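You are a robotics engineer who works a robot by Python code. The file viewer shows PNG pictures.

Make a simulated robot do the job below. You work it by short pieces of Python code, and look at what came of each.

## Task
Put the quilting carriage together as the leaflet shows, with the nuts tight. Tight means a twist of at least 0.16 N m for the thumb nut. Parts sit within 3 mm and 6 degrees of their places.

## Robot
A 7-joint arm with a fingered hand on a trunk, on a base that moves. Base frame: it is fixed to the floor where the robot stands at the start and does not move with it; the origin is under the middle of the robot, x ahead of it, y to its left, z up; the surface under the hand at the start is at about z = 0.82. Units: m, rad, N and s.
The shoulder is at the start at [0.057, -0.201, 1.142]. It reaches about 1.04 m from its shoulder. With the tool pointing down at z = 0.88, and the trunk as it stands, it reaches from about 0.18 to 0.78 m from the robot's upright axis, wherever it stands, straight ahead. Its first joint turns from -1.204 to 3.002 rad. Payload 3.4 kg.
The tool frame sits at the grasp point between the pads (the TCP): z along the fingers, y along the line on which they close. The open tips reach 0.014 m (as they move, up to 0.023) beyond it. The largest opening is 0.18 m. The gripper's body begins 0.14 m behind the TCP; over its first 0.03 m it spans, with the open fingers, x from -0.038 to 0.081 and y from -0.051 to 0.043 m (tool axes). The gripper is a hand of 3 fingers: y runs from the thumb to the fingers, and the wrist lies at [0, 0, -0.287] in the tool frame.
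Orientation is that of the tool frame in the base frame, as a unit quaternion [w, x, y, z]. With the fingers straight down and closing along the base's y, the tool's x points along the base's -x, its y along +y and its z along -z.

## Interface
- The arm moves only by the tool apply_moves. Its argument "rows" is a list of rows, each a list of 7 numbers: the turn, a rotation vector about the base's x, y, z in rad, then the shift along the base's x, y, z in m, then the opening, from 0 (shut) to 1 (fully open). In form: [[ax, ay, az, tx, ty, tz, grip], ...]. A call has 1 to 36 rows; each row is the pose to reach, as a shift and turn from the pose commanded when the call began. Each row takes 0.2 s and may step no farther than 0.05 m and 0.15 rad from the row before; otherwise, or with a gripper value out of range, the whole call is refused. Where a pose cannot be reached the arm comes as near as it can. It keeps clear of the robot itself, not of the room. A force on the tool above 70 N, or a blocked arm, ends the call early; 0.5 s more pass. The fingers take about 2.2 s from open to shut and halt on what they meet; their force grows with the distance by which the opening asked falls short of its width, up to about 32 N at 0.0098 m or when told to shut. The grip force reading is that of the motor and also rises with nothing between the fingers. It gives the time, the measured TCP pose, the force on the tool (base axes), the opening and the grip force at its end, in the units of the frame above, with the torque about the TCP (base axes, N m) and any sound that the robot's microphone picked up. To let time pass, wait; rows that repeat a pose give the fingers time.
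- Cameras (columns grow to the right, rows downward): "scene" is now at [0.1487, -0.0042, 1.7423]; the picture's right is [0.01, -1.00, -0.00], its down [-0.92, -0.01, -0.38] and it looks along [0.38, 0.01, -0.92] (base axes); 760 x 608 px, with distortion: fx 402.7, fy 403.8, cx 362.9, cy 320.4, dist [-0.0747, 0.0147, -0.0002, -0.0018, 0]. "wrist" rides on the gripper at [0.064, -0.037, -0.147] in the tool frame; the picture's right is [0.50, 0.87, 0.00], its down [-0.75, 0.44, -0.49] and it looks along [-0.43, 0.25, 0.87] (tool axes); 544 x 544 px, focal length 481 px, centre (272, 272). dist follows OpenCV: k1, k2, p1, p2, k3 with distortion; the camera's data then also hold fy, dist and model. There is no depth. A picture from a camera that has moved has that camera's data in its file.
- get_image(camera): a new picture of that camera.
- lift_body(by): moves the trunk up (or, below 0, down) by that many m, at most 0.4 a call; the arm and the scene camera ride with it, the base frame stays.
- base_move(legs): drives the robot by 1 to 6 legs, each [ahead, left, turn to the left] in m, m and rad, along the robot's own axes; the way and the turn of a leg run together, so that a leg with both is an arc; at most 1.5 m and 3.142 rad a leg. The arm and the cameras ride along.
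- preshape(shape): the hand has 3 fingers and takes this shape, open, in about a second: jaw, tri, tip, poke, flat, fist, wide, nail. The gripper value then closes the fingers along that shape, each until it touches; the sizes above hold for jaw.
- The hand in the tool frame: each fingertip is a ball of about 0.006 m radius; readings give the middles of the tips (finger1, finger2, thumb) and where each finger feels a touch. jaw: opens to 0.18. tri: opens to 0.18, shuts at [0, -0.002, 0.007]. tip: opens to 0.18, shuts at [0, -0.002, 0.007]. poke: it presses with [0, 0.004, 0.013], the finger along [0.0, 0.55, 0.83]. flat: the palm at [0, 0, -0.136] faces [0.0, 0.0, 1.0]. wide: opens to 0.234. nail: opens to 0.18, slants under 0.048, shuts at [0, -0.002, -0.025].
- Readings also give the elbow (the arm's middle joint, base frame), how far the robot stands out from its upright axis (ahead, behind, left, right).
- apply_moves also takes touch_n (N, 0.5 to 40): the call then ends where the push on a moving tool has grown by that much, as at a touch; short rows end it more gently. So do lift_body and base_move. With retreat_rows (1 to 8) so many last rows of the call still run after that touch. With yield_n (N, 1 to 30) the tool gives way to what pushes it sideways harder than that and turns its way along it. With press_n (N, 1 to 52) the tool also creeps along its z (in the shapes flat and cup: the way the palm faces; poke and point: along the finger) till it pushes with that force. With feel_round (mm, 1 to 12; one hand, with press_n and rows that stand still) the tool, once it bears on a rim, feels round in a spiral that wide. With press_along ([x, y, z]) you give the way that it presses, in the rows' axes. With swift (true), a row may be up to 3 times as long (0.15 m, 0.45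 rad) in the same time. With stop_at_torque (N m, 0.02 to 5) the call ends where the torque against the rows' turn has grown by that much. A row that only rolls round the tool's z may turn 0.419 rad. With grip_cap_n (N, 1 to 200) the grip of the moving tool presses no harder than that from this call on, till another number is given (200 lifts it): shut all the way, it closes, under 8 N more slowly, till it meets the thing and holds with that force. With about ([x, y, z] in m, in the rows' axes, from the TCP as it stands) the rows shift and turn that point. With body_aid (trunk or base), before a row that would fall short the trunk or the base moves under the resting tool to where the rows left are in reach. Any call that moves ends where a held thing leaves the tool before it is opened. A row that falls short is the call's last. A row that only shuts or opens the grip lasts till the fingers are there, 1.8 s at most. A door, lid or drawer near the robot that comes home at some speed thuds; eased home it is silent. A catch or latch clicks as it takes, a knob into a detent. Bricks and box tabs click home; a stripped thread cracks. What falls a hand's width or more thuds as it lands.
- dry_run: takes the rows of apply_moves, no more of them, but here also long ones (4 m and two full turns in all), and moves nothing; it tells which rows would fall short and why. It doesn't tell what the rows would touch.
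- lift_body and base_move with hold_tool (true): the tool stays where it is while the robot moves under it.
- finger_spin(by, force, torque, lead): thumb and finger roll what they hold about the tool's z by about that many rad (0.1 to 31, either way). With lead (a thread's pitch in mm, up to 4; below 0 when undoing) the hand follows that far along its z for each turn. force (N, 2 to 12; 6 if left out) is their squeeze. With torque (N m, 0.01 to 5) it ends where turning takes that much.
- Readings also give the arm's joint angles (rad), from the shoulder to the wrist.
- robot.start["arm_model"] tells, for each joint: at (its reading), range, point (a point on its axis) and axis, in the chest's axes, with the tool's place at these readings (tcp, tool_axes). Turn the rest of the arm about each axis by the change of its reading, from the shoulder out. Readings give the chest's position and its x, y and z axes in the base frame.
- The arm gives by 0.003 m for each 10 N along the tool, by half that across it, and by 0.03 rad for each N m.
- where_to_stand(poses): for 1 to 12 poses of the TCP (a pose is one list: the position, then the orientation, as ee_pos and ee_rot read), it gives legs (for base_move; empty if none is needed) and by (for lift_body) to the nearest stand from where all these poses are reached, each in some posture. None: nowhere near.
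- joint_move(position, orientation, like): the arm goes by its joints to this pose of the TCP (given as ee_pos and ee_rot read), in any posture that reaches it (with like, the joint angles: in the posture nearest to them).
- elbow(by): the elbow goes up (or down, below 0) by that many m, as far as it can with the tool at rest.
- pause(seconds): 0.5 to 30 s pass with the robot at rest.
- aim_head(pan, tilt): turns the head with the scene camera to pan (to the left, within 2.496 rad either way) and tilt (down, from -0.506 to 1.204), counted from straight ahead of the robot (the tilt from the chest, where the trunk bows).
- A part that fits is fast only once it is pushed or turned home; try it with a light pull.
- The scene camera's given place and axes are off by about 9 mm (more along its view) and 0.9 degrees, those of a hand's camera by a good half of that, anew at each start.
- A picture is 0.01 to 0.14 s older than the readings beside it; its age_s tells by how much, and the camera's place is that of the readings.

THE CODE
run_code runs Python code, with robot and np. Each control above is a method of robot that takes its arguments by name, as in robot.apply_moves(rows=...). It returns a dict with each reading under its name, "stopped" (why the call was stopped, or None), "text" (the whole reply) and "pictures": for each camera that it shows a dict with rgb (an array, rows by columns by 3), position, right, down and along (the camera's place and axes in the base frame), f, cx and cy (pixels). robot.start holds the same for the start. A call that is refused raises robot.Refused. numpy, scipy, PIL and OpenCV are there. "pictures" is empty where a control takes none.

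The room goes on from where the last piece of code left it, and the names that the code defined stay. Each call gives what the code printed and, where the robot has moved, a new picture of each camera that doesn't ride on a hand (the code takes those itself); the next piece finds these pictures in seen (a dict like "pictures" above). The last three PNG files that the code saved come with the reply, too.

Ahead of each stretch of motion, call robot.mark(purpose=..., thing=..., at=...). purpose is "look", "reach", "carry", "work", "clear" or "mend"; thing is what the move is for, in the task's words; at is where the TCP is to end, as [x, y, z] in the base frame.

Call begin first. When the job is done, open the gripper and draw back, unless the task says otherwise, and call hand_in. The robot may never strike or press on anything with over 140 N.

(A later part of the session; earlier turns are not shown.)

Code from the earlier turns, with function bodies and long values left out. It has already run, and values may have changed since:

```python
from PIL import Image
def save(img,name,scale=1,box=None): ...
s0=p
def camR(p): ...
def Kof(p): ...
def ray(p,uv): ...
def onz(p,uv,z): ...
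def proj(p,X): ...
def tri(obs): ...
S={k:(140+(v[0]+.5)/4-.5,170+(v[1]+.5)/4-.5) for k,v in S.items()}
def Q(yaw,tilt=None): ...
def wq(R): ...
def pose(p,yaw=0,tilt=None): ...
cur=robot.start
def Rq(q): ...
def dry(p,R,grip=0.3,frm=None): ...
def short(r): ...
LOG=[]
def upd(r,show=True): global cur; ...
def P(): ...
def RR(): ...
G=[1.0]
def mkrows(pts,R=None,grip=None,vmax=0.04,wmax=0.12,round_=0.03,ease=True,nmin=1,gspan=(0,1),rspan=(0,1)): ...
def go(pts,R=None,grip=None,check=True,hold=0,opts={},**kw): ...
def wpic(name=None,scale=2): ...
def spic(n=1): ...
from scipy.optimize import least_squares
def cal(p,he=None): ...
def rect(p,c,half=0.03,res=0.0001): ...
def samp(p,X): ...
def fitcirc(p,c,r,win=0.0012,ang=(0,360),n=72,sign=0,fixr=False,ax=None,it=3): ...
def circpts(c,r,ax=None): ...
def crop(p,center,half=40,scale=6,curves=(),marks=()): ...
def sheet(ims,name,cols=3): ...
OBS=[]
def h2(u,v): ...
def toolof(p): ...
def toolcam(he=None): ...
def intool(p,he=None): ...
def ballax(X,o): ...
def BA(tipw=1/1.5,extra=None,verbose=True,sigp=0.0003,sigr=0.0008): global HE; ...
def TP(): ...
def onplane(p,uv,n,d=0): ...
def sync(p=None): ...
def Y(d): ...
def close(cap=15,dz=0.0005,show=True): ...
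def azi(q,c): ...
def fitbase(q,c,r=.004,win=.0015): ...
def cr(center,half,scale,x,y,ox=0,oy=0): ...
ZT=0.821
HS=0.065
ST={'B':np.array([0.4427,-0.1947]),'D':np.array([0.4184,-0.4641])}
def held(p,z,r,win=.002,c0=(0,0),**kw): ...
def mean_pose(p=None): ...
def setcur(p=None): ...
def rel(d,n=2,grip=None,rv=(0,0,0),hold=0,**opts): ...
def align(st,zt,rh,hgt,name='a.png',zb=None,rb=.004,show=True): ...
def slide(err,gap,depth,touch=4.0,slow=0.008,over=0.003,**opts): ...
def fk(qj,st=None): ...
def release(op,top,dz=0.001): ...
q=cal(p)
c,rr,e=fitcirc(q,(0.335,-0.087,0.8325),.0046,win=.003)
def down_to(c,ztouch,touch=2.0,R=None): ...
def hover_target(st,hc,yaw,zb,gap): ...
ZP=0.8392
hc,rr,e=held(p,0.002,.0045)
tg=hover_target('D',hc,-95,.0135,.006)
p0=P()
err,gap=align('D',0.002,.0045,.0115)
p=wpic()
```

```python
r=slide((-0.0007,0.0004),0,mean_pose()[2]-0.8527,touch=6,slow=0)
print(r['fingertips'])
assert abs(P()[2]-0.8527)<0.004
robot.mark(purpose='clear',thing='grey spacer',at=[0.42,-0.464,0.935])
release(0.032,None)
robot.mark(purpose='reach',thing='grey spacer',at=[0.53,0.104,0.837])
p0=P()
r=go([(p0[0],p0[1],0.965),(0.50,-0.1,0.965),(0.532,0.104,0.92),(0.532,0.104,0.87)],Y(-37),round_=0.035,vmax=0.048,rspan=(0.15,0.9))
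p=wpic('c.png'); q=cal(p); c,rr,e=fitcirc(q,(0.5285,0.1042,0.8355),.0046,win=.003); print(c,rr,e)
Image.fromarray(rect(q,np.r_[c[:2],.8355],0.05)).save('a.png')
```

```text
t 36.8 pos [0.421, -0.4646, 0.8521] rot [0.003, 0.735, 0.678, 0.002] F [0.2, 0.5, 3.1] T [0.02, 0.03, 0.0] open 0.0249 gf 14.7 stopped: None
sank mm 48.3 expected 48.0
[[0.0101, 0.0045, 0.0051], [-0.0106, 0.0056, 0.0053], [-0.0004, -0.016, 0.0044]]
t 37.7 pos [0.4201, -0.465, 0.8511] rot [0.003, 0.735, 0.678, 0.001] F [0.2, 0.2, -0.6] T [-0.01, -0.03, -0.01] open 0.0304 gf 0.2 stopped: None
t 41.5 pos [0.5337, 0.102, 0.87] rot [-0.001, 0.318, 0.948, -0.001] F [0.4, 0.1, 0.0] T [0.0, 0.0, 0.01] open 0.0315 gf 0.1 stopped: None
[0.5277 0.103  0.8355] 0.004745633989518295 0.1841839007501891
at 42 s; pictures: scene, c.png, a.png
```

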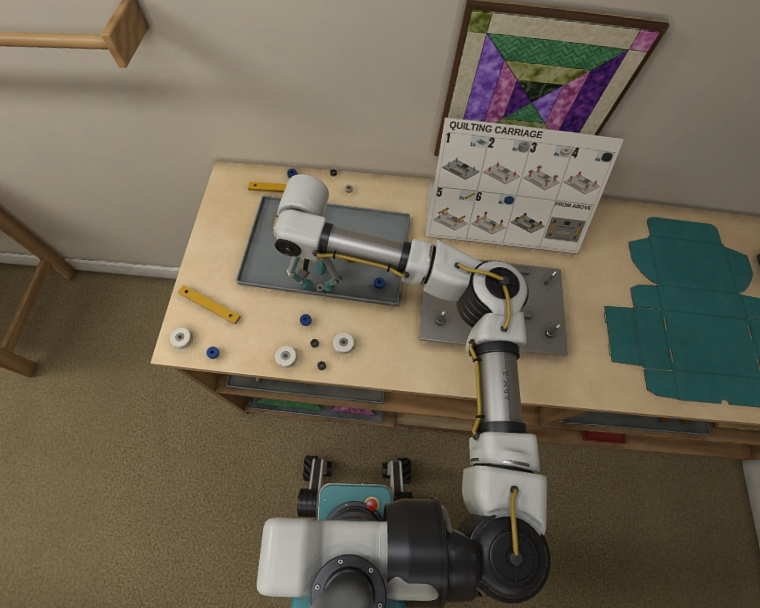

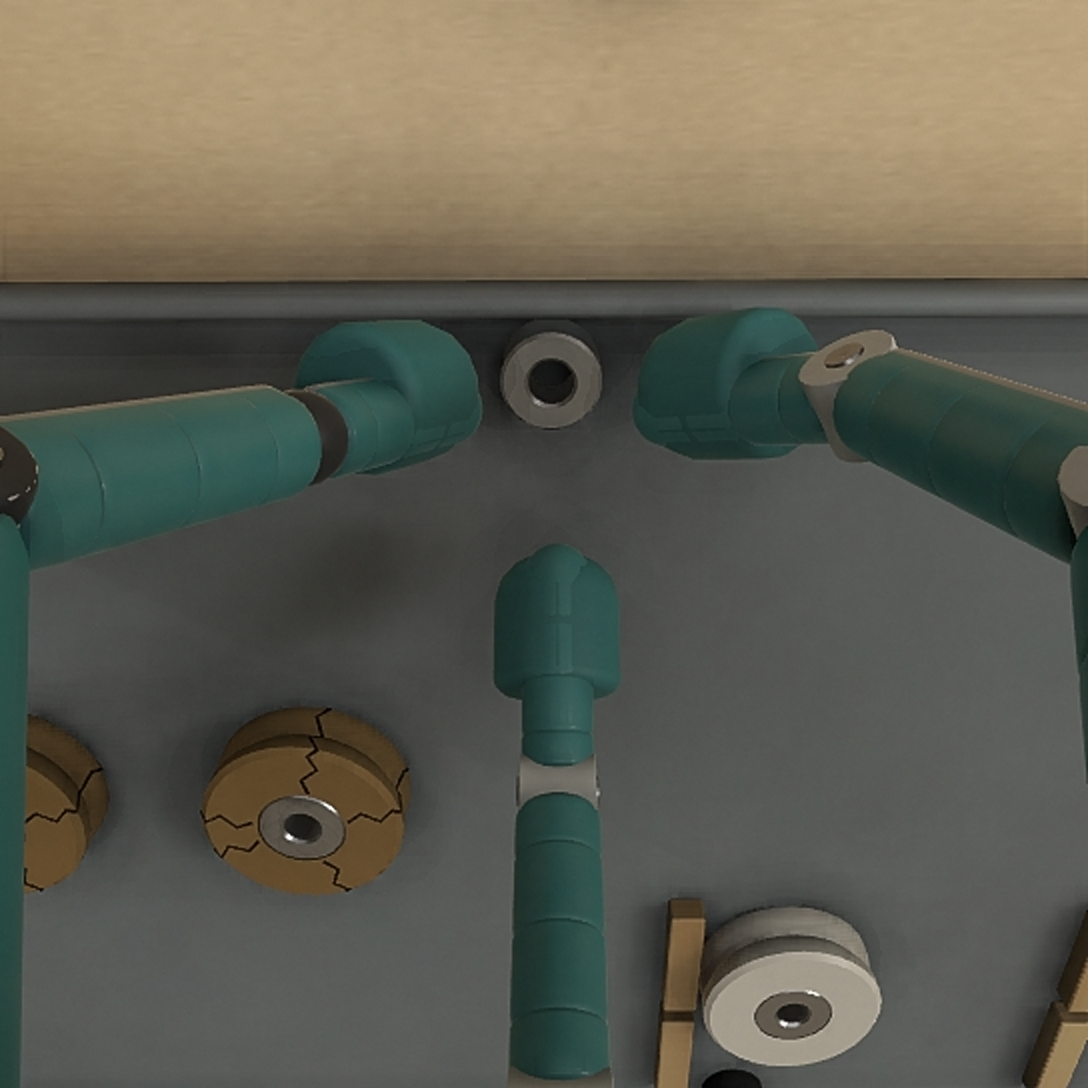

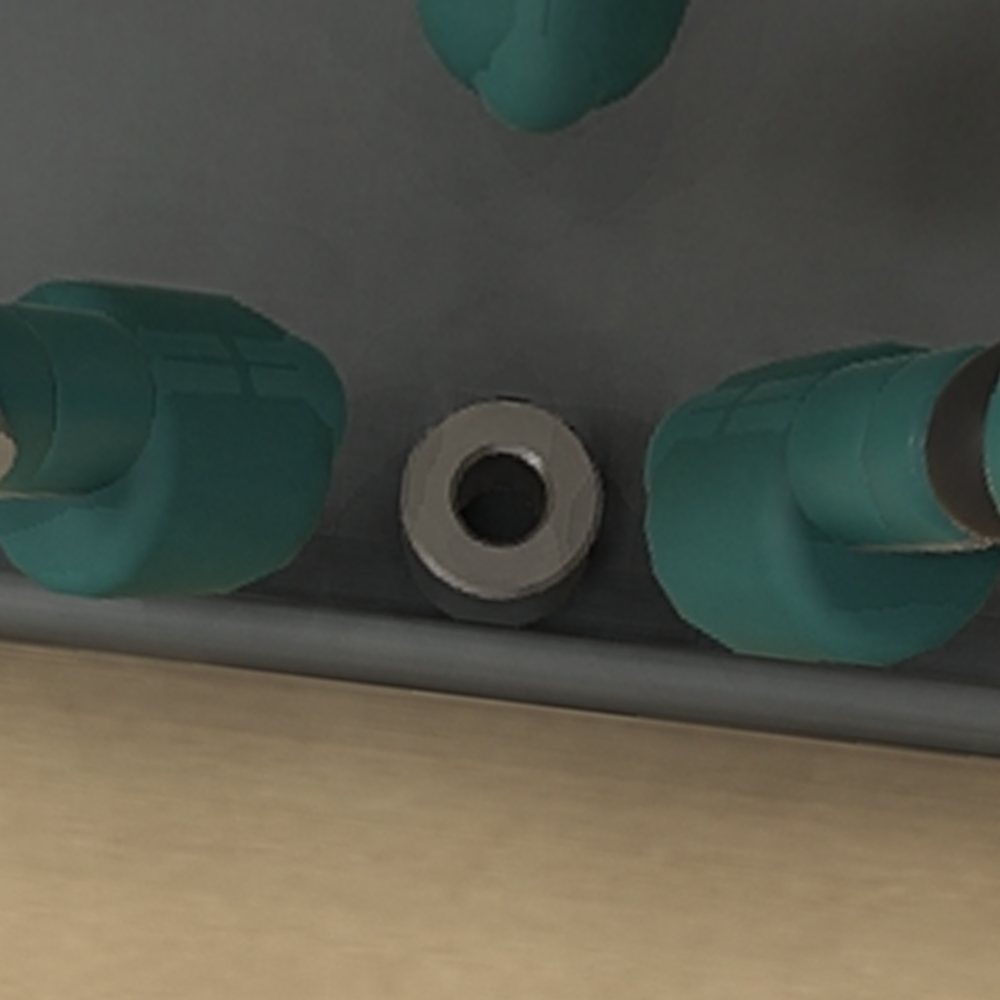

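```python
pid=len(LOG)-1
OBS.append((pid,'sp3',proj(q,c)))
for nm,uv,z in [('br2',h2(302,827),.844),('wh4',h2(794,1015),.845)]:
    c_,r_,e=fitcirc(q,onz(q,uv,z),.011); OBS.append((pid,nm,proj(q,c_))); print(nm,c_,r_,e)
nw=np.array([np.cos(np.radians(-6.6)),np.sin(np.radians(-6.6)),0])
for i,uv in [(pid,h2(620,317)),(0,cr(h2(674,470),40,6,1245,681,960,480)),(1,h2(900,510)),(2,h2(900,632)),(3,h2(830,460))]:
    print(i,[round(float((onz(cal(LOG[i]),uv,z)-c)@nw)*1e3,1) for z in (.825,.83,.835,.84,.845)])
print('far corner',tri([(cal(LOG[0]),cr(h2(85,625),40,6,222,712,0,480)),(cal(LOG[1]),cr(h2(370,1050),40,6,700,735,480,480))]))
print('near corner',tri([(cal(LOG[0]),cr(h2(345,205),40,6,232,252)),(cal(LOG[1]),cr(h2(405,445),40,6,708,285,480)),(cal(LOG[2]),cr(h2(395,560),40,6,1195,317,960)),(cal(LOG[3]),h2(660,662)),(cal(LOG[4]),h2(652,710))]))
XX,s=BA(sigp=0.0006,sigr=0.0015)
```

```text
br2 [0.632  0.0279 0.844 ] 0.01064931534302162 0.28164461427150633
wh4 [0.7189 0.1486 0.845 ] 0.010958844732850909 0.21081541224154668
15 [-9.7, -11.1, -12.6, -14.0, -15.4]
0 [-10.2, -11.5, -12.8, -14.2, -15.5]
1 [-9.5, -11.8, -14.1, -16.4, -18.7]
2 [-4.8, -7.9, -11.1, -14.3, -17.5]
3 [-6.7, -9.3, -11.8, -14.4, -16.9]
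far corner [ 0.7566 -0.1249  0.8375]
near corner [ 0.493  -0.0904  0.8366]
HE deg [ 0.1273 -0.2859 -0.1439] mm [-1.2575  2.819   1.6536] df 0.000732541452013203 sd [0.1544 0.1825 0.1385] [0.6365 0.5905 1.0411] cost 11.901191442934355 40
Bb [ 0.4428 -0.1948  0.8395] [0.5471 0.7643 1.2022]
br2 [0.6326 0.0278 0.8437] [0.9589 0.6605 1.3252]
cor [ 0.3986 -0.1471  0.8393] [0.4747 0.6066 1.1373]
nu2 [ 0.5448 -0.0464  0.8427] [0.8581 0.5739 1.3658]
sp2 [ 0.4567 -0.0568  0.8315] [0.4627 0.4408 1.2445]
sp3 [0.5277 0.1031 0.8364] [0.7885 0.5617 1.4819]
wh1 [0.3835 0.0375 0.8355] [0.5178 1.0902 3.3289]
wh4 [0.72   0.1487 0.8442] [1.6768 1.0046 1.759 ]
at 42 s; pictures: none, as the robot has not moved
```

```python
c3=c.copy()
r=down_to(c3+nw*0.0065,0.8375,touch=2.0)
print(r['fingertips'],r.get('touch'))
p=wpic('c.png'); t,R=toolof(p); q=cal(p); c,rr,e=fitcirc(q,c3,.0046,win=.003); print(t,c,(t-c)@nw)
```

```text
t 43.7 pos [0.534, 0.1038, 0.8404] rot [0.0, 0.318, 0.948, 0.0] F [1.2, 0.1, -1.2] T [-0.03, -0.03, 0.03] open 0.0309 gf 0.1 stopped: stopped in row 9: the force on the tool changed by as much as was asked; the commanded pose now lies on the row's line, as far along as the tool got
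[[0.0191, 0.0105, 0.0074], [-0.0198, 0.0111, 0.0073], [-0.0006, -0.0221, 0.0072]] [[0.0301, 0.0122, 0.0069], None, [0.0047, -0.0319, 0.0049]]
[0.5352 0.1052 0.8398] [0.5279 0.104  0.8355] 0.007069164072700277
at 44 s; pictures: scene, c.png
```

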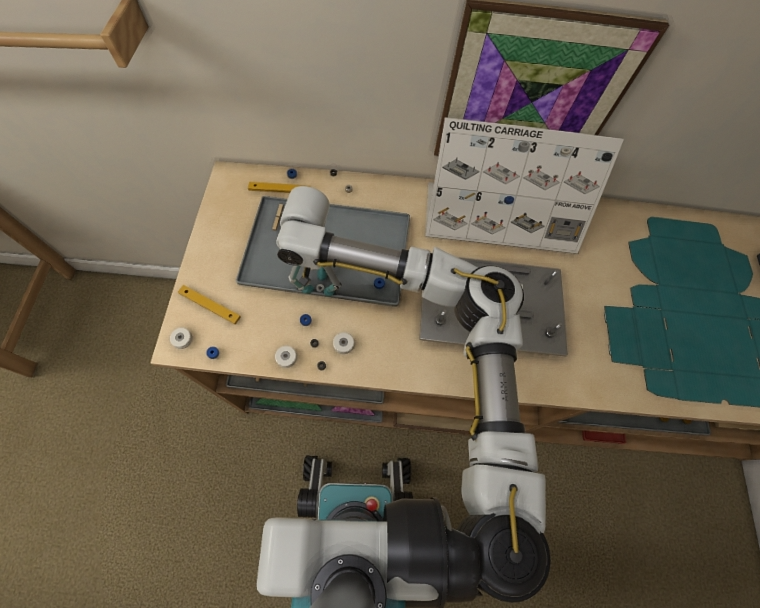

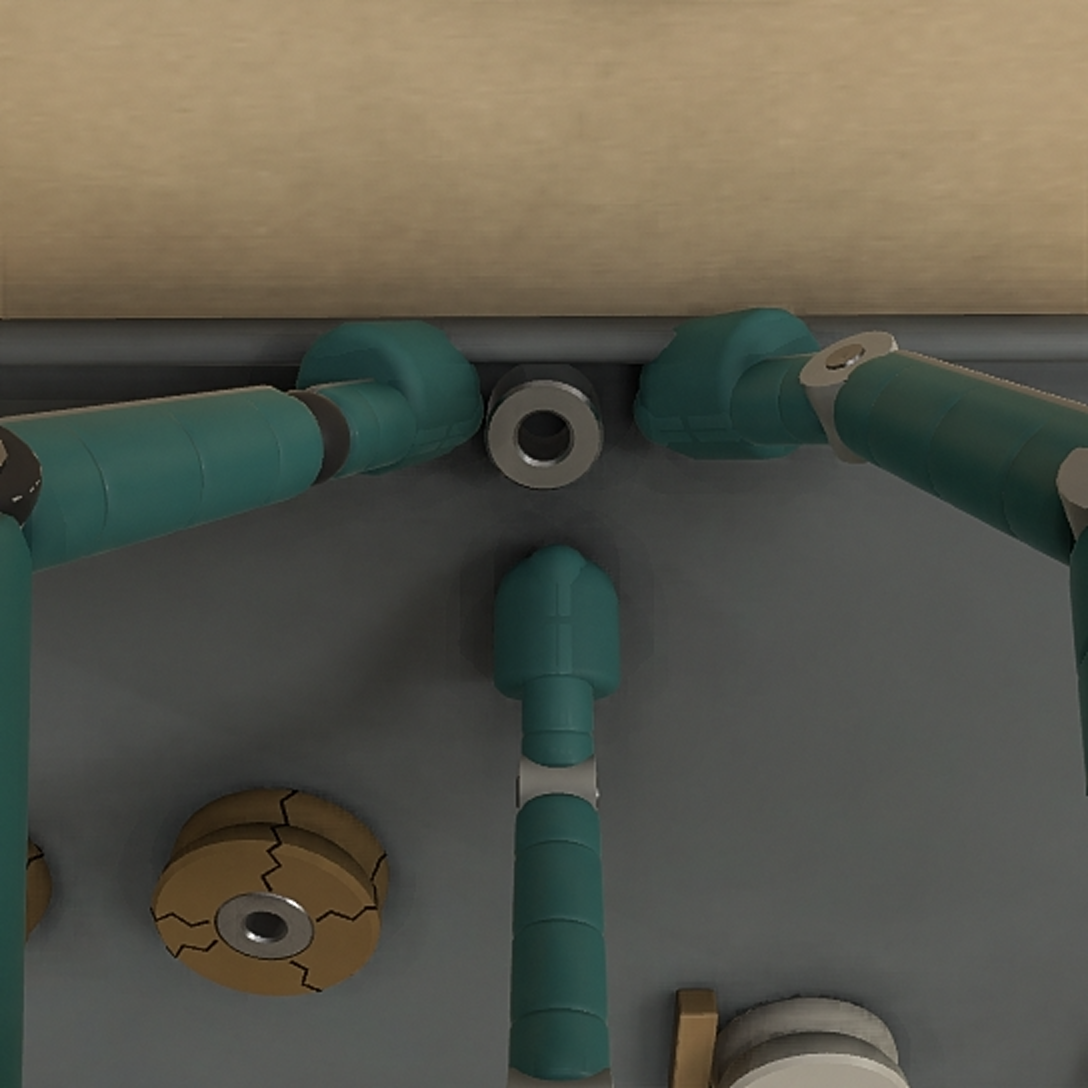

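```python
robot.mark(purpose='work',thing='grey spacer',at=[0.546,0.102,0.839])
tw=np.array([-nw[1],nw[0],0]); lat=float((c-t)@tw); print(lat)
def row(d,op,rv=(0,0,0)): return [float(x) for x in np.r_[rv,d,op/0.18]]
d0=tw*lat+nw*0.0005
rows=[row(d0,0.026),row(d0,0.021),row(d0,0.021)]+[row(d0+nw*s+[0,0,-0.1*s],0.021) for s in (0.003,0.007,0.011)]+[row(d0+nw*0.011+[0,0,-0.0011],0.031)]
r=upd(robot.apply_moves(rows=rows,grip_cap_n=8)); G[0]=0.031/0.18
print(r['fingertips'],r.get('touch'))
p=wpic('c.png'); t,R=toolof(p); q=cal(p); c,rr,e=fitcirc(q,c3+nw*0.011,.0046,win=.004); print(t,c,rr,(t-c)@nw,(c-c3)@nw)
```

```text
-0.0020329244422951694
t 46.3 pos [0.5444, 0.1008, 0.8402] rot [0.0, 0.318, 0.948, 0.0] F [0.2, 0.1, -0.4] T [0.01, -0.05, 0.01] open 0.0317 gf 0.0 stopped: None
[[0.0189, 0.0111, 0.0071], [-0.0186, 0.0096, 0.0078], [0.0006, -0.021, 0.0074]] None
[0.5441 0.1022 0.8395] [0.5405 0.103  0.8355] 0.00470582605432894 0.0037030500713090614 0.012702967854705071
at 46 s; pictures: scene, c.png
```

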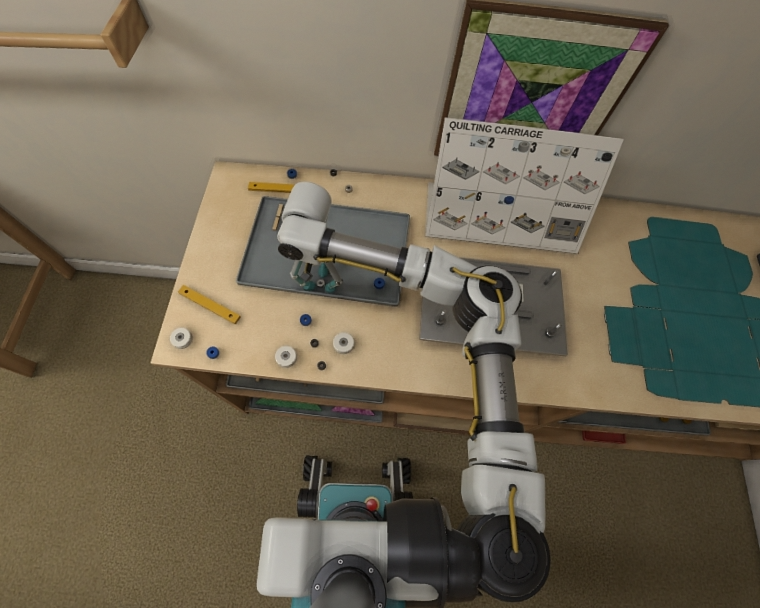

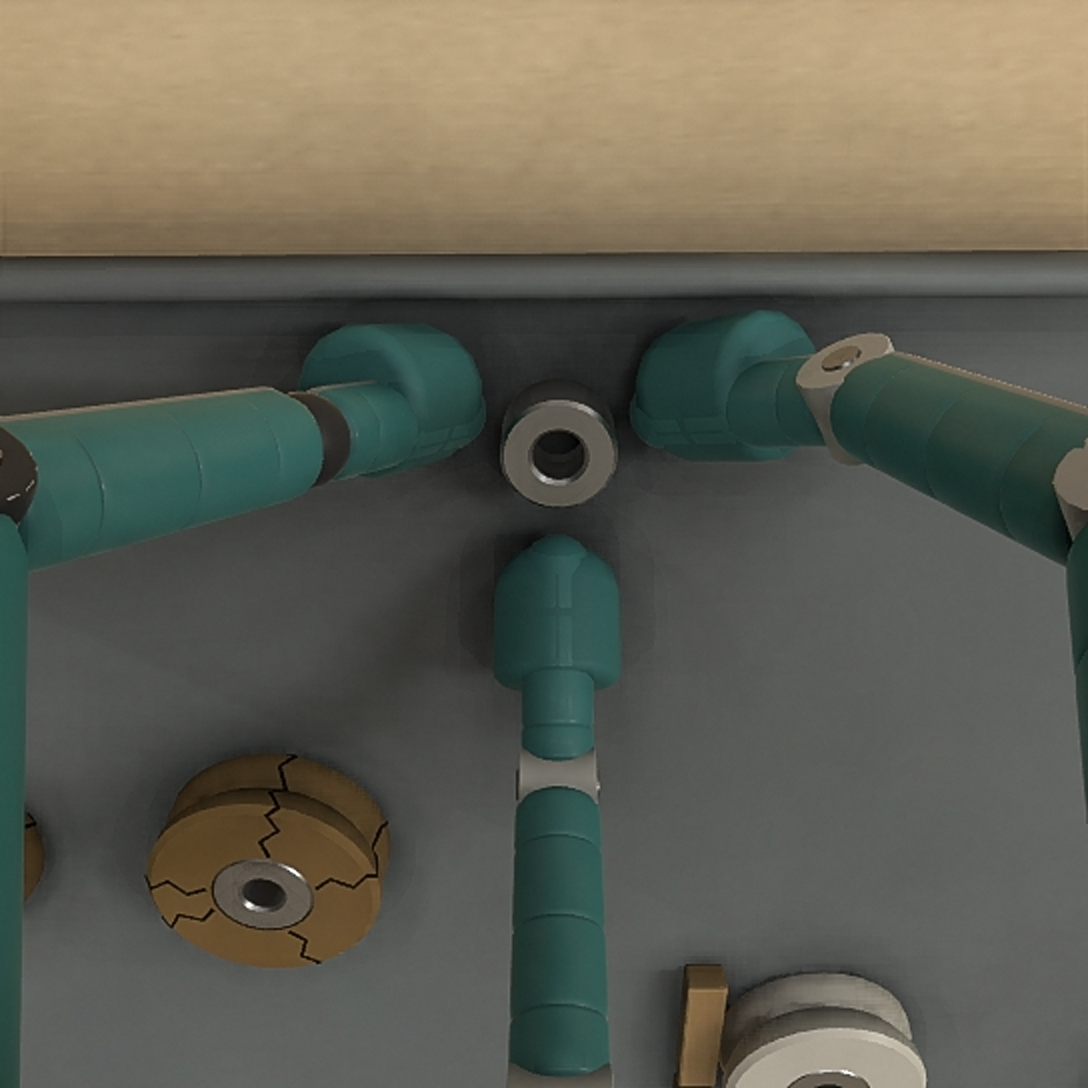

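```python
robot.mark(purpose='reach',thing='grey spacer',at=[0.5405,0.103,0.8375])
d=np.r_[(c-t)[:2],0]
r=upd(robot.apply_moves(rows=[row(d*.6,.031),row(d+[0,0,-.001],.031),row(d+[0,0,-.0025],.031),row(d+[0,0,-.004],.031)],touch_n=2.0))
close(15)
p=wpic(); hc,rr,e=held(p,0.002,.0045); print(hc,rr,e,mean_pose()); setcur(); zg=mean_pose()[2]
robot.mark(purpose='carry',thing='grey spacer',at=[0.558,-0.477,0.853])
tg=hover_target('C',hc,-95,.0135,.006); p0=P()
r=go([p0+[0,0,0.07],(0.53,-0.06,0.955),(tg[0]-0.005,tg[1]+0.04,0.955),tg+[0,0,0.015],tg],Y(-95),round_=0.05,vmax=0.048,rspan=(0.1,0.85))
err,gap=align('C',0.002,.0045,.0115); save(LOG[-1]['rgb'],'c.png',2)
```

```text
t 47.8 pos [0.5407, 0.1013, 0.8406] rot [0.001, 0.319, 0.948, 0.0] F [0.6, -0.5, 1.7] T [0.02, -0.04, -0.02] open 0.0296 gf 0.1 stopped: stopped in row 4: the force on the tool changed by as much as was asked; the commanded pose now lies on the row's line, as far along as the tool got
t 49.0 pos [0.5393, 0.1018, 0.84] rot [0.001, 0.318, 0.948, 0.0] F [0.7, 0.2, -0.2] T [0.01, 0.0, 0.02] open 0.0156 gf 14.7 stopped: None
touch [[0.0092, 0.0054, 0.0066], [-0.0089, 0.0063, 0.0073], [-0.0008, -0.0088, 0.0069]]
tips [[0.0124, 0.0068, 0.0071], [-0.0117, 0.0071, 0.0071], [0.0, -0.0119, 0.006]]
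[0.0008 0.0016 0.002 ] 0.0046900313520019665 0.3958002682455125 [0.5395 0.1014 0.8398]
t 52.8 pos [0.5556, -0.48, 0.9235] rot [-0.003, 0.737, 0.676, 0.001] F [-0.1, -0.1, -0.3] T [-0.01, -0.02, -0.04] open 0.0151 gf 15.2 stopped: None
tcp [ 0.557  -0.4793  0.9241] hole [0.66   2.2627 2.    ] 4.61 0.23 stud [ 0.5577 -0.4767  0.8392] 0.02 gap mm 6.4 err mm [-1.5945  2.1221]
at 53 s; pictures: scene, a.png, c.png
```

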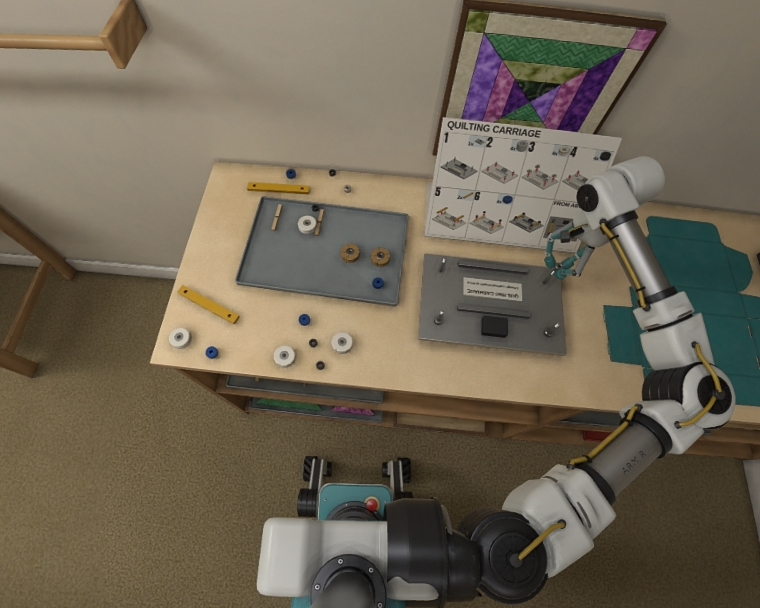

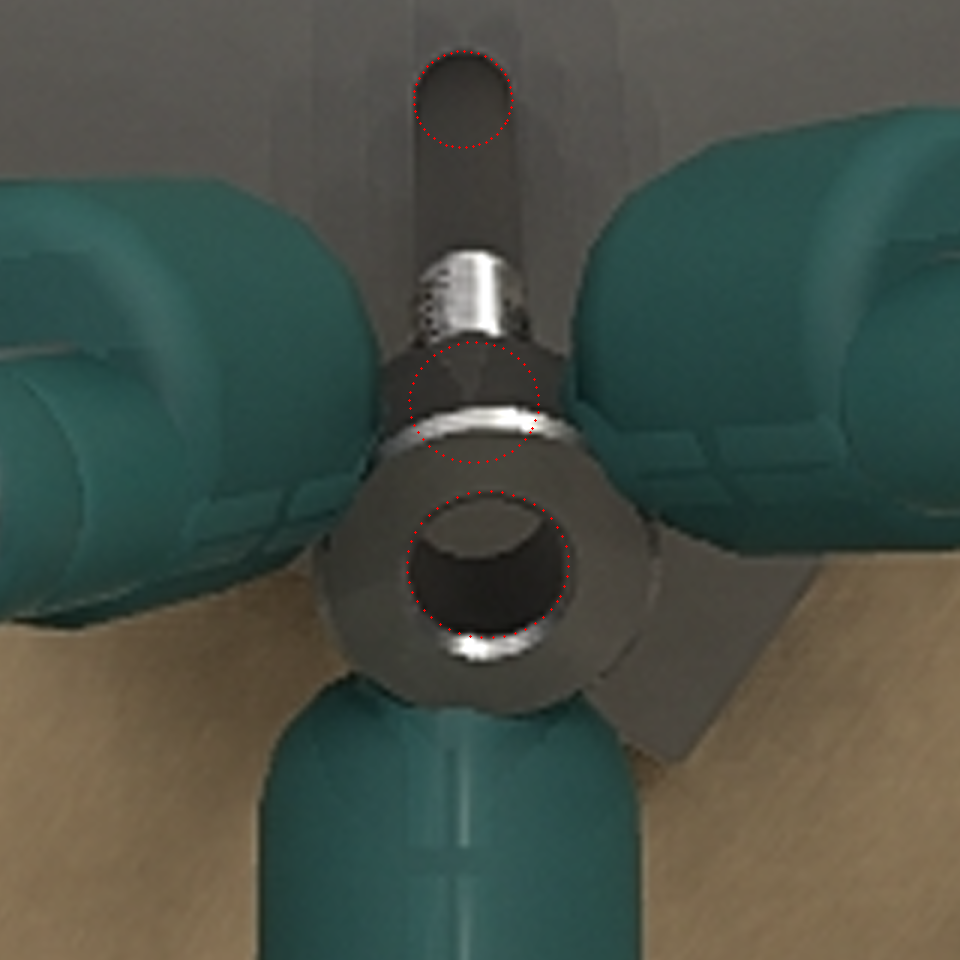

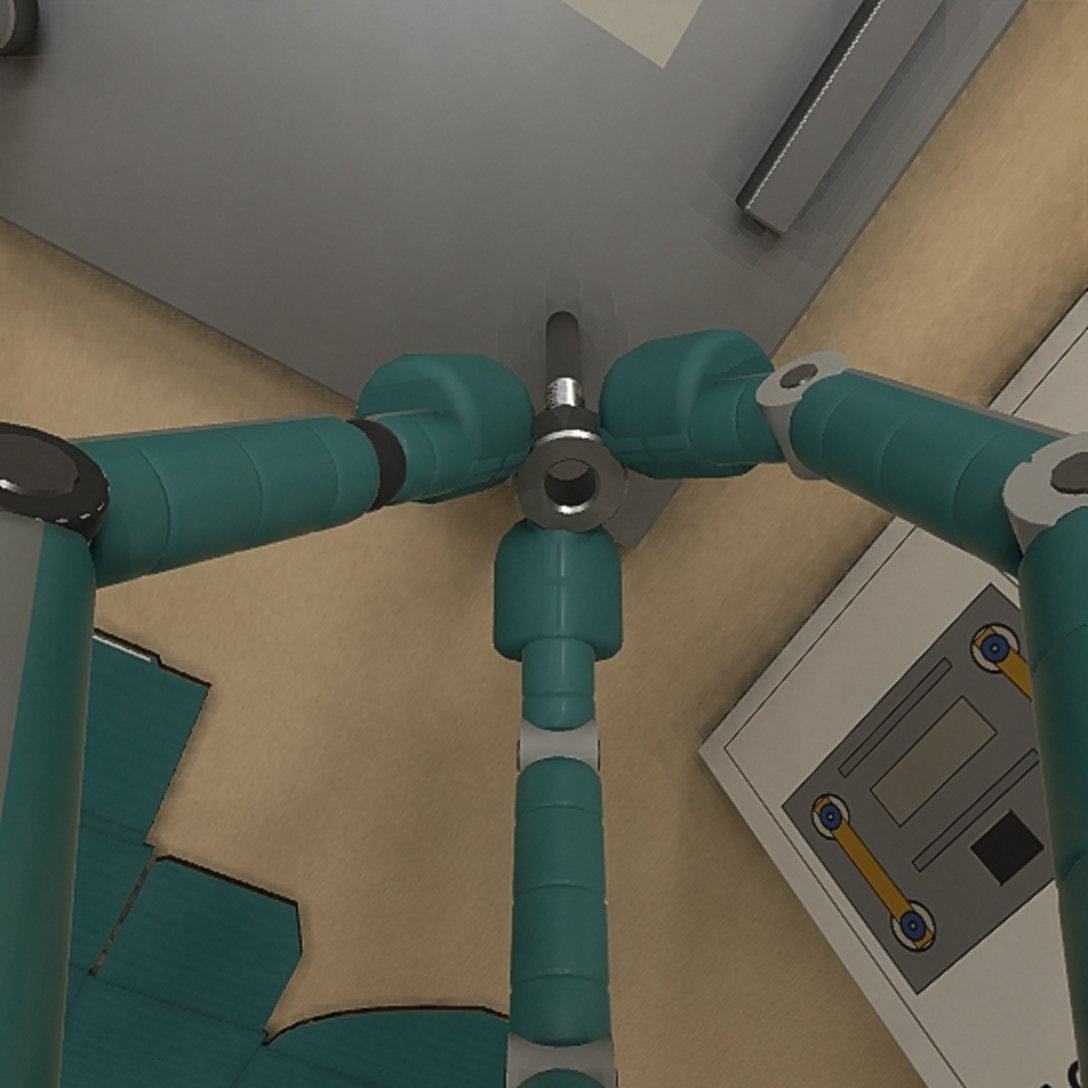

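```python
def lower(p,hc,dz,r=.0045,win=.0012,half=42):
    tc=intool(p); c,rr,e=fitcirc(tc,np.array(hc)+[0,0,dz],r,win=win,ang=(150-half,150+half),n=24,sign=-1,fixr=True); return c,e
for i in (8,12,len(LOG)-1):
    hc,rr,e=held(LOG[i],0.002,.0045); hb,e2=lower(LOG[i],hc,.0108); print(i,hc*1e3,(hb-hc)*1e3,e2,LOG[i]['t'])
i=13; hc_,rr,e=held(LOG[i],0.002,.0045); hb_,e2=lower(LOG[i],hc_,.0108); print(i,hc_*1e3,(hb_-hc_)*1e3,e2)
t,R=toolof(LOG[-1]); corr=(R@(hb-hc))[:2]; print(corr)
r=rel(np.r_[err-corr*0.7,-0.003],2)
err,gap=align('C',0.002,.0045,.0115)
```

```text
8 [ 0.6923 -1.4202  2.    ] [-0.2468  0.2343 10.8   ] 0.14812607719960785 15.0
12 [ 0.7764 -2.4124  2.    ] [-1.1749 -0.6986 10.8   ] 0.37369395316363563 28.3
19 [0.66   2.2627 2.    ] [-0.4216 -0.4103 10.8   ] 0.03896357178006299 52.8
13 [ 0.4899 -2.837   2.    ] [-0.219  0.332 10.8  ] 0.20378907109619437
[-0.0005 -0.0003]
t 54.1 pos [0.5553, -0.4764, 0.9225] rot [-0.002, 0.738, 0.675, 0.001] F [0.6, -0.2, -0.3] T [-0.02, -0.03, 0.03] open 0.0152 gf 15.2 stopped: None
tcp [ 0.5559 -0.4768  0.9214] hole [0.4144 2.4535 2.    ] 4.42 0.17 stud [ 0.5574 -0.4775  0.8392] 0.04 gap mm 3.7 err mm [-0.9486 -0.8735]
at 54 s; pictures: scene, a.png
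```

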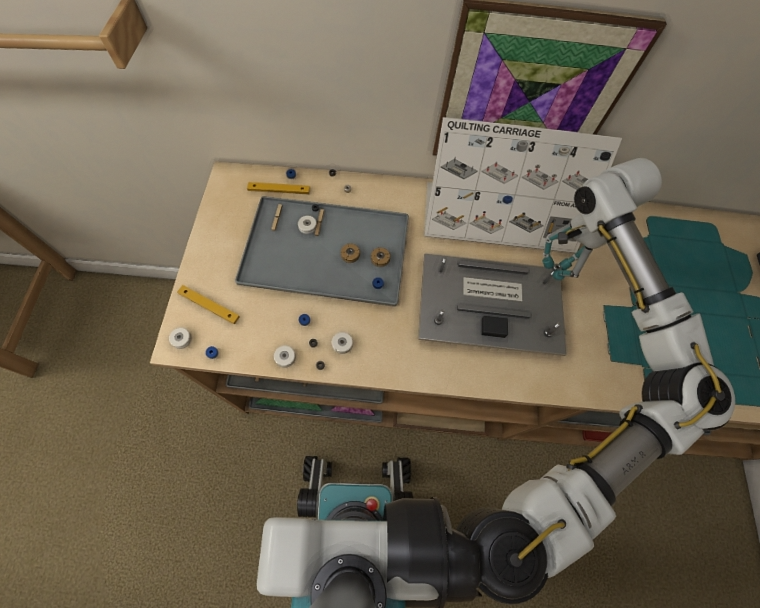

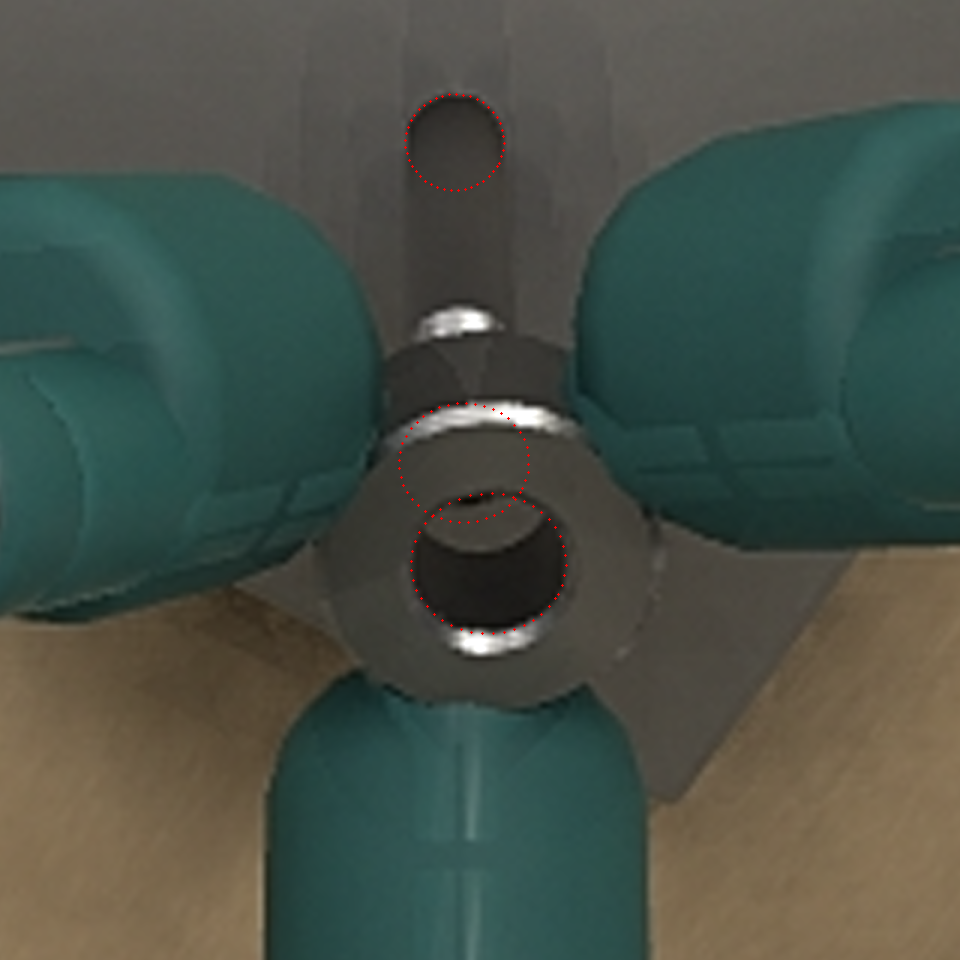

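```python
r=slide(err-corr*0.8,gap,HS,touch=6)
print(r['fingertips']); p=wpic(); sheet([crop(p,(275,250),100,4)],'a.png')
```

```text
t 59.1 pos [0.5552, -0.4769, 0.8524] rot [-0.002, 0.737, 0.676, 0.001] F [-0.5, -0.6, 2.8] T [-0.05, -0.03, -0.01] open 0.0152 gf 14.8 stopped: stopped in row 21: the force on the tool changed by as much as was asked; the commanded pose now lies on the row's line, as far along as the tool got
sank mm 70.1 expected 68.7
[[0.0122, 0.0073, 0.0069], [-0.0117, 0.0071, 0.0071], [0.0002, -0.0119, 0.0073]]
at 59 s; pictures: scene, a.png
```

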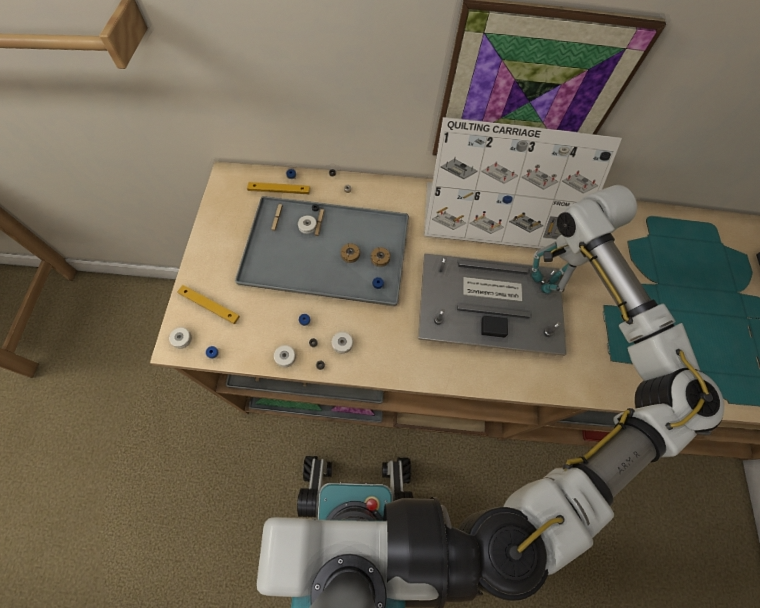

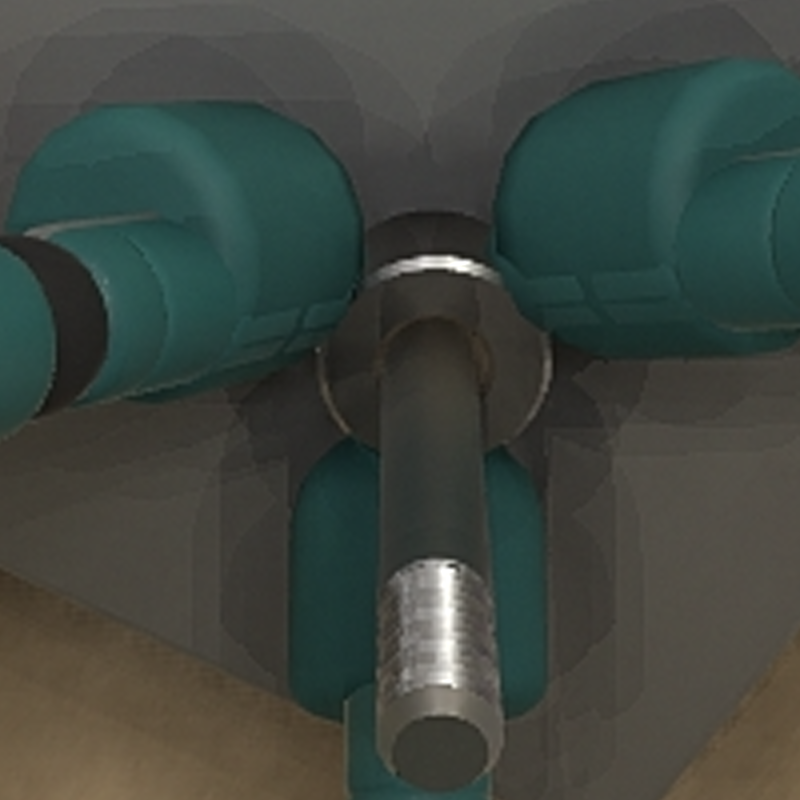

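```python
s2=spic(4)
known={'sp1':(0.334,-0.088,0.833),'sp2':(0.4567,-0.0568,0.833),'sp3':(0.5277,0.1031,0.837),'wh1':(0.3835,0.0375,0.839),'wh4':(0.72,0.1487,0.8442),'nu2':(0.5448,-0.0464,0.842)}
f6=lambda u:(400+(u[0]+.5)/6-.5,260+(u[1]+.5)/6-.5)
SO=[(s0,known[k],S[k]) for k in known]+[(s0,np.r_[ST['B'],ZP+HS],f6((262,505))),(s0,np.r_[ST['A'],ZP+HS],f6((279,172))),(s0,(0.3975,-0.146,0.839),f6((122,655)))]
save(s2['rgb'],'a.png',5,(140,155,420,380)); save(s2['rgb'],'b.png',5,(400,230,640,370))
def f(x): return np.r_[np.concatenate([proj(cal(p,np.r_[x,0]),X)-uv for p,X,uv in SO])/0.4, x[:3]/0.01, x[3:]/0.007]
s=least_squares(f,np.zeros(6),x_scale=1e-3); SE=np.r_[s.x,0]; print(np.degrees(SE[:3]),SE[3:6],s.fun)
sc0=cal(s0,SE); sc2=cal(s2,SE)
for k in S: print(k,onz(sc0,S[k],{'sp':.833,'wh':.839,'bk':.831,'nu':.837,'b1':.827,'b2':.827}[k[:2]]))
print('floor edge',onz(sc0,[(395,446),(480,454.5),(245,431)],0.0))
print('wheels',onz(sc0,[(310,455),(404,457)],0.08))
print('table back',onz(sc0,[(210,181),(330,191)],ZT),onz(cal(LOG[0]),[(0,391),(165,465),(350,542)],ZT))
print('wrist housing',onz(sc0,[(368,137),(333,165),(402,160),(385,258),(345,235),(440,235)],1.404)-np.array(robot.start['ee_pos']))
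for uv0,uv2 in [((446,143),(444,118)),((629,165),(622,138)),((427,260),(425,235))]: print('leaflet',tri([(sc0,uv0),(sc2,uv2)]))
```

```text
[-0.5964  0.6869 -1.0715] [ 0.0014 -0.0051 -0.0184] [-2.2424 -0.5782  0.0741 -0.4971  0.75    1.3731 -0.1501  0.4897 -0.0132  0.3195 -0.8011  1.3594  2.6773 -2.1245  1.5875 -1.6262 -1.8913  1.4229 -1.041
  1.1989 -1.8701  0.1985 -0.7268 -2.6217]
sp1 [ 0.3335 -0.0901  0.833 ]
sp2 [ 0.4562 -0.0567  0.833 ]
sp3 [0.5308 0.1044 0.833 ]
wh1 [0.384  0.0374 0.839 ]
wh2 [0.3456 0.173  0.839 ]
wh3 [0.383  0.4346 0.839 ]
wh4 [0.7236 0.1496 0.839 ]
bk1 [0.3819 0.1074 0.831 ]
bk2 [0.3268 0.0871 0.831 ]
bk3 [0.7829 0.1321 0.831 ]
bk4 [0.9102 0.0915 0.831 ]
nu1 [0.4404 0.1333 0.837 ]
nu2 [ 0.5485 -0.0474  0.837 ]
nu3 [0.3483 0.349  0.837 ]
nu4 [0.8994 0.2118 0.837 ]
b1a [0.5109 0.4492 0.827 ]
b1b [0.4473 0.3236 0.827 ]
b2a [0.856  0.3165 0.827 ]
b2b [0.8506 0.1758 0.827 ]
floor edge [[ 0.2892 -0.1645  0.    ]
 [ 0.2613 -0.526   0.    ]
 [ 0.3305  0.4759  0.    ]]
wheels [[ 0.2382  0.1823  0.08  ]
 [ 0.2409 -0.1935  0.08  ]]
table back [[0.953  0.4547 0.821 ]
 [0.926  0.097  0.821 ]] [[ 0.9129 -0.1335  0.821 ]
 [ 0.935   0.0969  0.821 ]
 [ 0.9534  0.4152  0.821 ]]
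wrist housing [[ 0.0818  0.0083  0.2872]
 [ 0.0366  0.0475  0.2872]
 [ 0.0476 -0.0317  0.2872]
 [-0.084  -0.0126  0.2872]
 [-0.0578  0.0295  0.2872]
 [-0.0537 -0.0707  0.2872]]
leaflet [ 0.8866 -0.1934  1.055 ]
leaflet [ 0.8255 -0.6126  1.0811]
leaflet [ 0.7031 -0.1763  0.8248]
at 59 s; pictures: a.png, b.png
```

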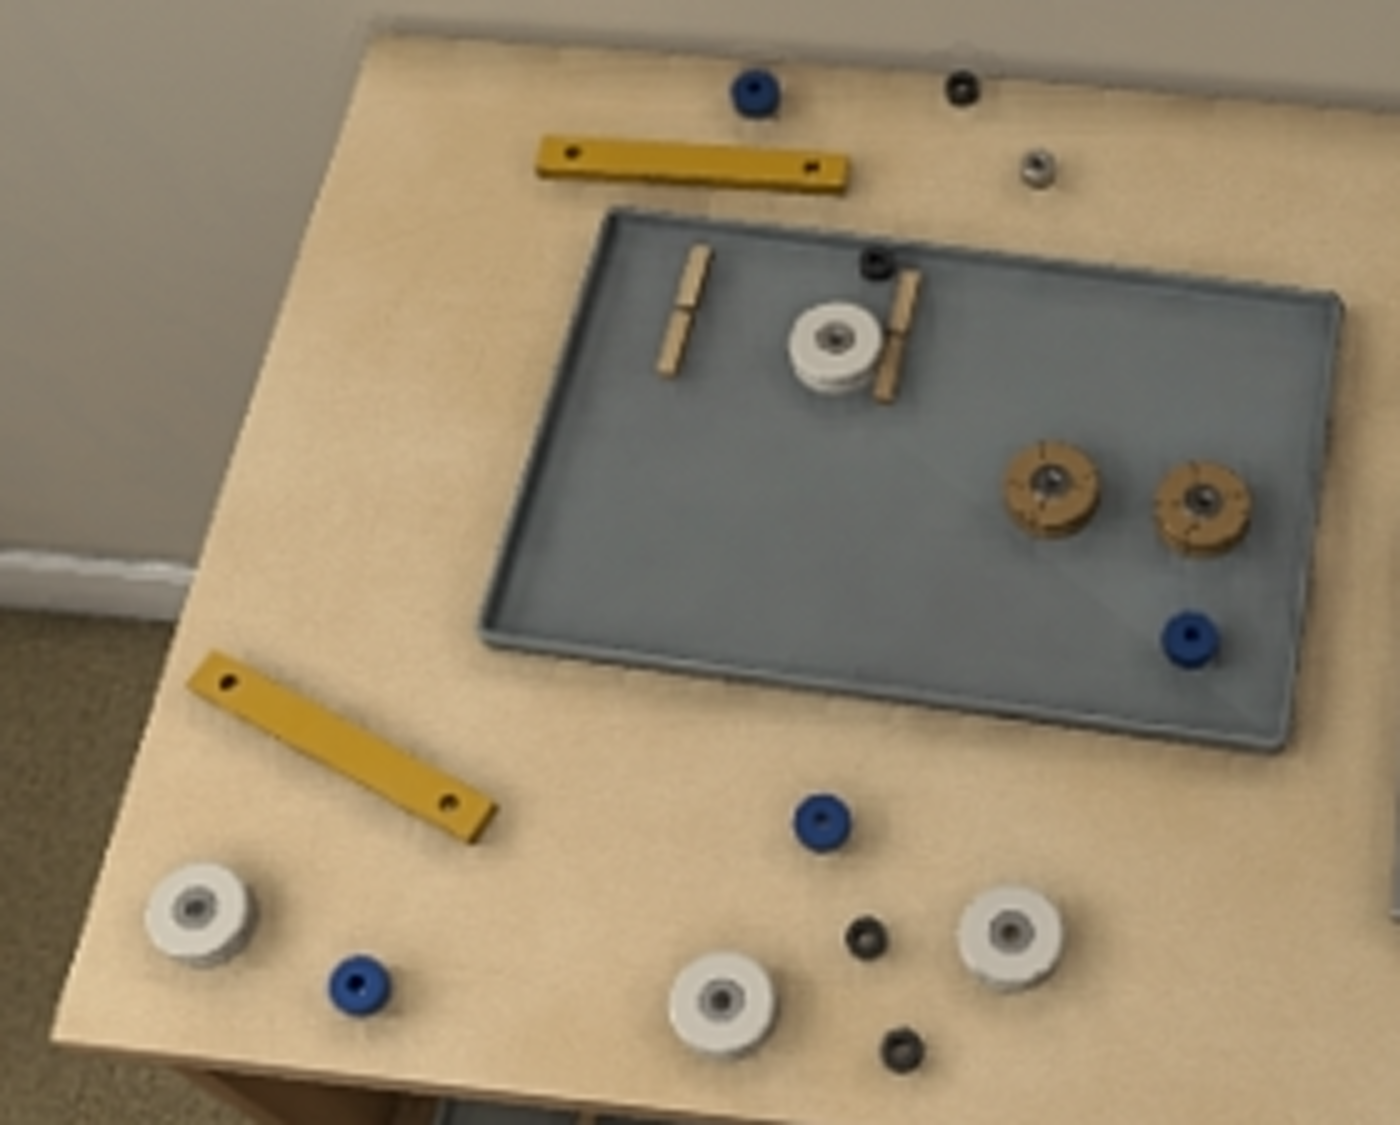

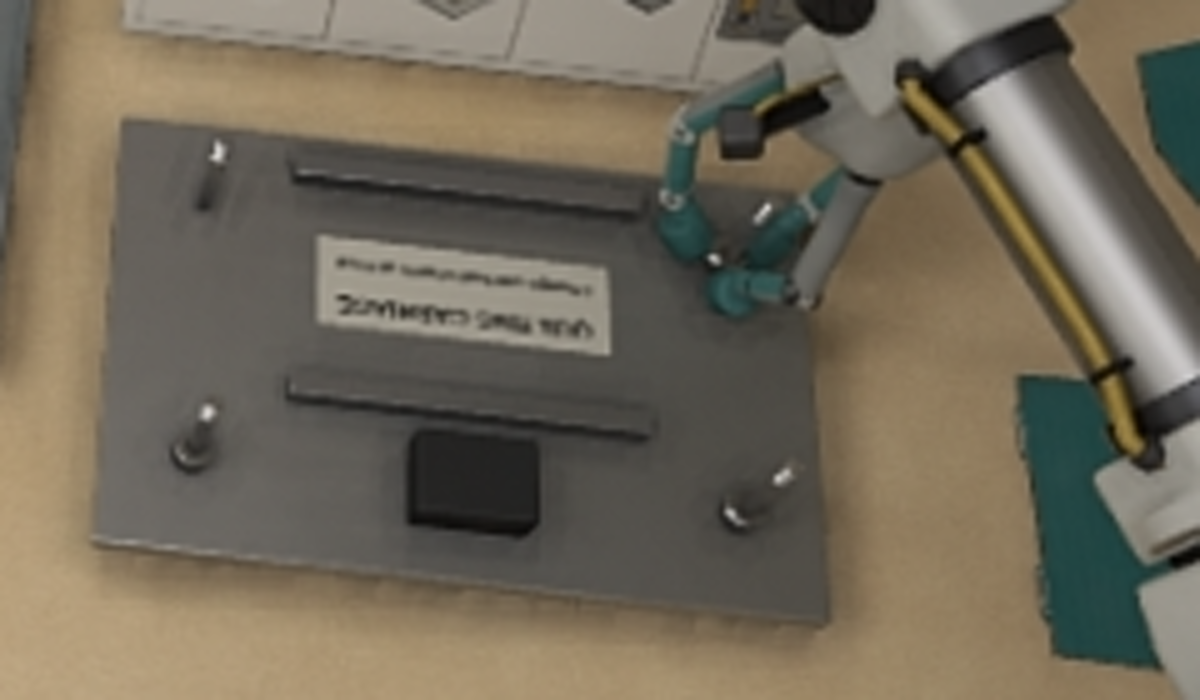

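```python
ST['C']=np.array([0.5576,-0.477])
robot.mark(purpose='clear',thing='grey spacer',at=[0.556,-0.477,0.94])
release(0.034,None)
robot.mark(purpose='reach',thing='grey spacer',at=[0.853,0.045,0.835])
p0=P()
r=go([(p0[0],p0[1],0.97),(0.585,-0.23,1.05)],Y(-95),round_=0.04,vmax=0.048)
def base_to(x,y,h=0.0):
    bx,by,bh=cur['robot x, y, heading']; dx,dy=x-bx,y-by
    leg=[float(np.cos(bh)*dx+np.sin(bh)*dy),float(-np.sin(bh)*dx+np.cos(bh)*dy),float(h-bh) if abs(h-bh)>0.02 else 0.0]
    r=upd(robot.base_move(legs=[leg])); print(r['robot x, y, heading'],r['chest position']); return r
r=base_to(0.03,0.28)
r=upd(robot.lift_body(by=-0.10)); print(r['text'])
p=wpic('c.png')
```

```text
t 60.1 pos [0.5561, -0.4751, 0.853] rot [-0.003, 0.737, 0.676, 0.001] F [0.0, 0.5, 0.8] T [0.01, 0.02, 0.02] open 0.0326 gf 0.0 stopped: None
t 62.8 pos [0.5831, -0.2318, 1.0522] rot [-0.003, 0.737, 0.676, 0.0] F [-0.8, 0.0, 0.2] T [0.03, -0.01, -0.04] open 0.0337 gf 0.0 stopped: None
t 65.3 pos [0.6953, 0.0388, 1.0514] rot [-0.001, 0.741, 0.671, 0.0] F [0.1, 0.4, 1.5] T [0.03, 0.01, -0.02] open 0.0337 gf 0.1 stopped: None
[0.0306, 0.2794, -0.007] [0.0731, 0.271, 1.1482]
t 67.3 pos [0.6961, 0.0375, 0.9523] rot [0.0, 0.742, 0.67, 0.001] F [-0.1, 0.2, 0.0] T [0.01, 0.03, 0.03] open 0.0337 gf 0.0 stopped: None
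t: 67.3
ee_pos: [0.6961, 0.0375, 0.9523]
ee_rot: [0.0, 0.742, 0.67, 0.001]
force: [-0.1, 0.2, 0.0]
wrist_torque: [0.01, 0.03, 0.03]
opening: 0.0337
grip_force: 0.0
shape: tip
fingertips: [[0.02, 0.0122, 0.007], [-0.0213, 0.0125, 0.0065], [-0.0001, -0.0239, 0.0066]]
joint angles: [1.932, 0.737, -1.183, 1.679, 1.696, -2.009, 1.072]
elbow: [0.4275, -0.1668, 1.0871]
trunk travel left (down, up): [-0.155, 0.387]
robot x, y, heading: [0.0306, 0.279, -0.009]
stands out: [0.715, 0.265, 0.247, 0.525]
chest position: [0.1174, 0.2683, 1.0503]
chest axes: [[0.9642, -0.0082, -0.265], [0.0097, 0.9999, 0.0043], [0.265, -0.0068, 0.9642]]
head pan, tilt: [0.014, 1.175]
at 67 s; pictures: scene, c.png
```

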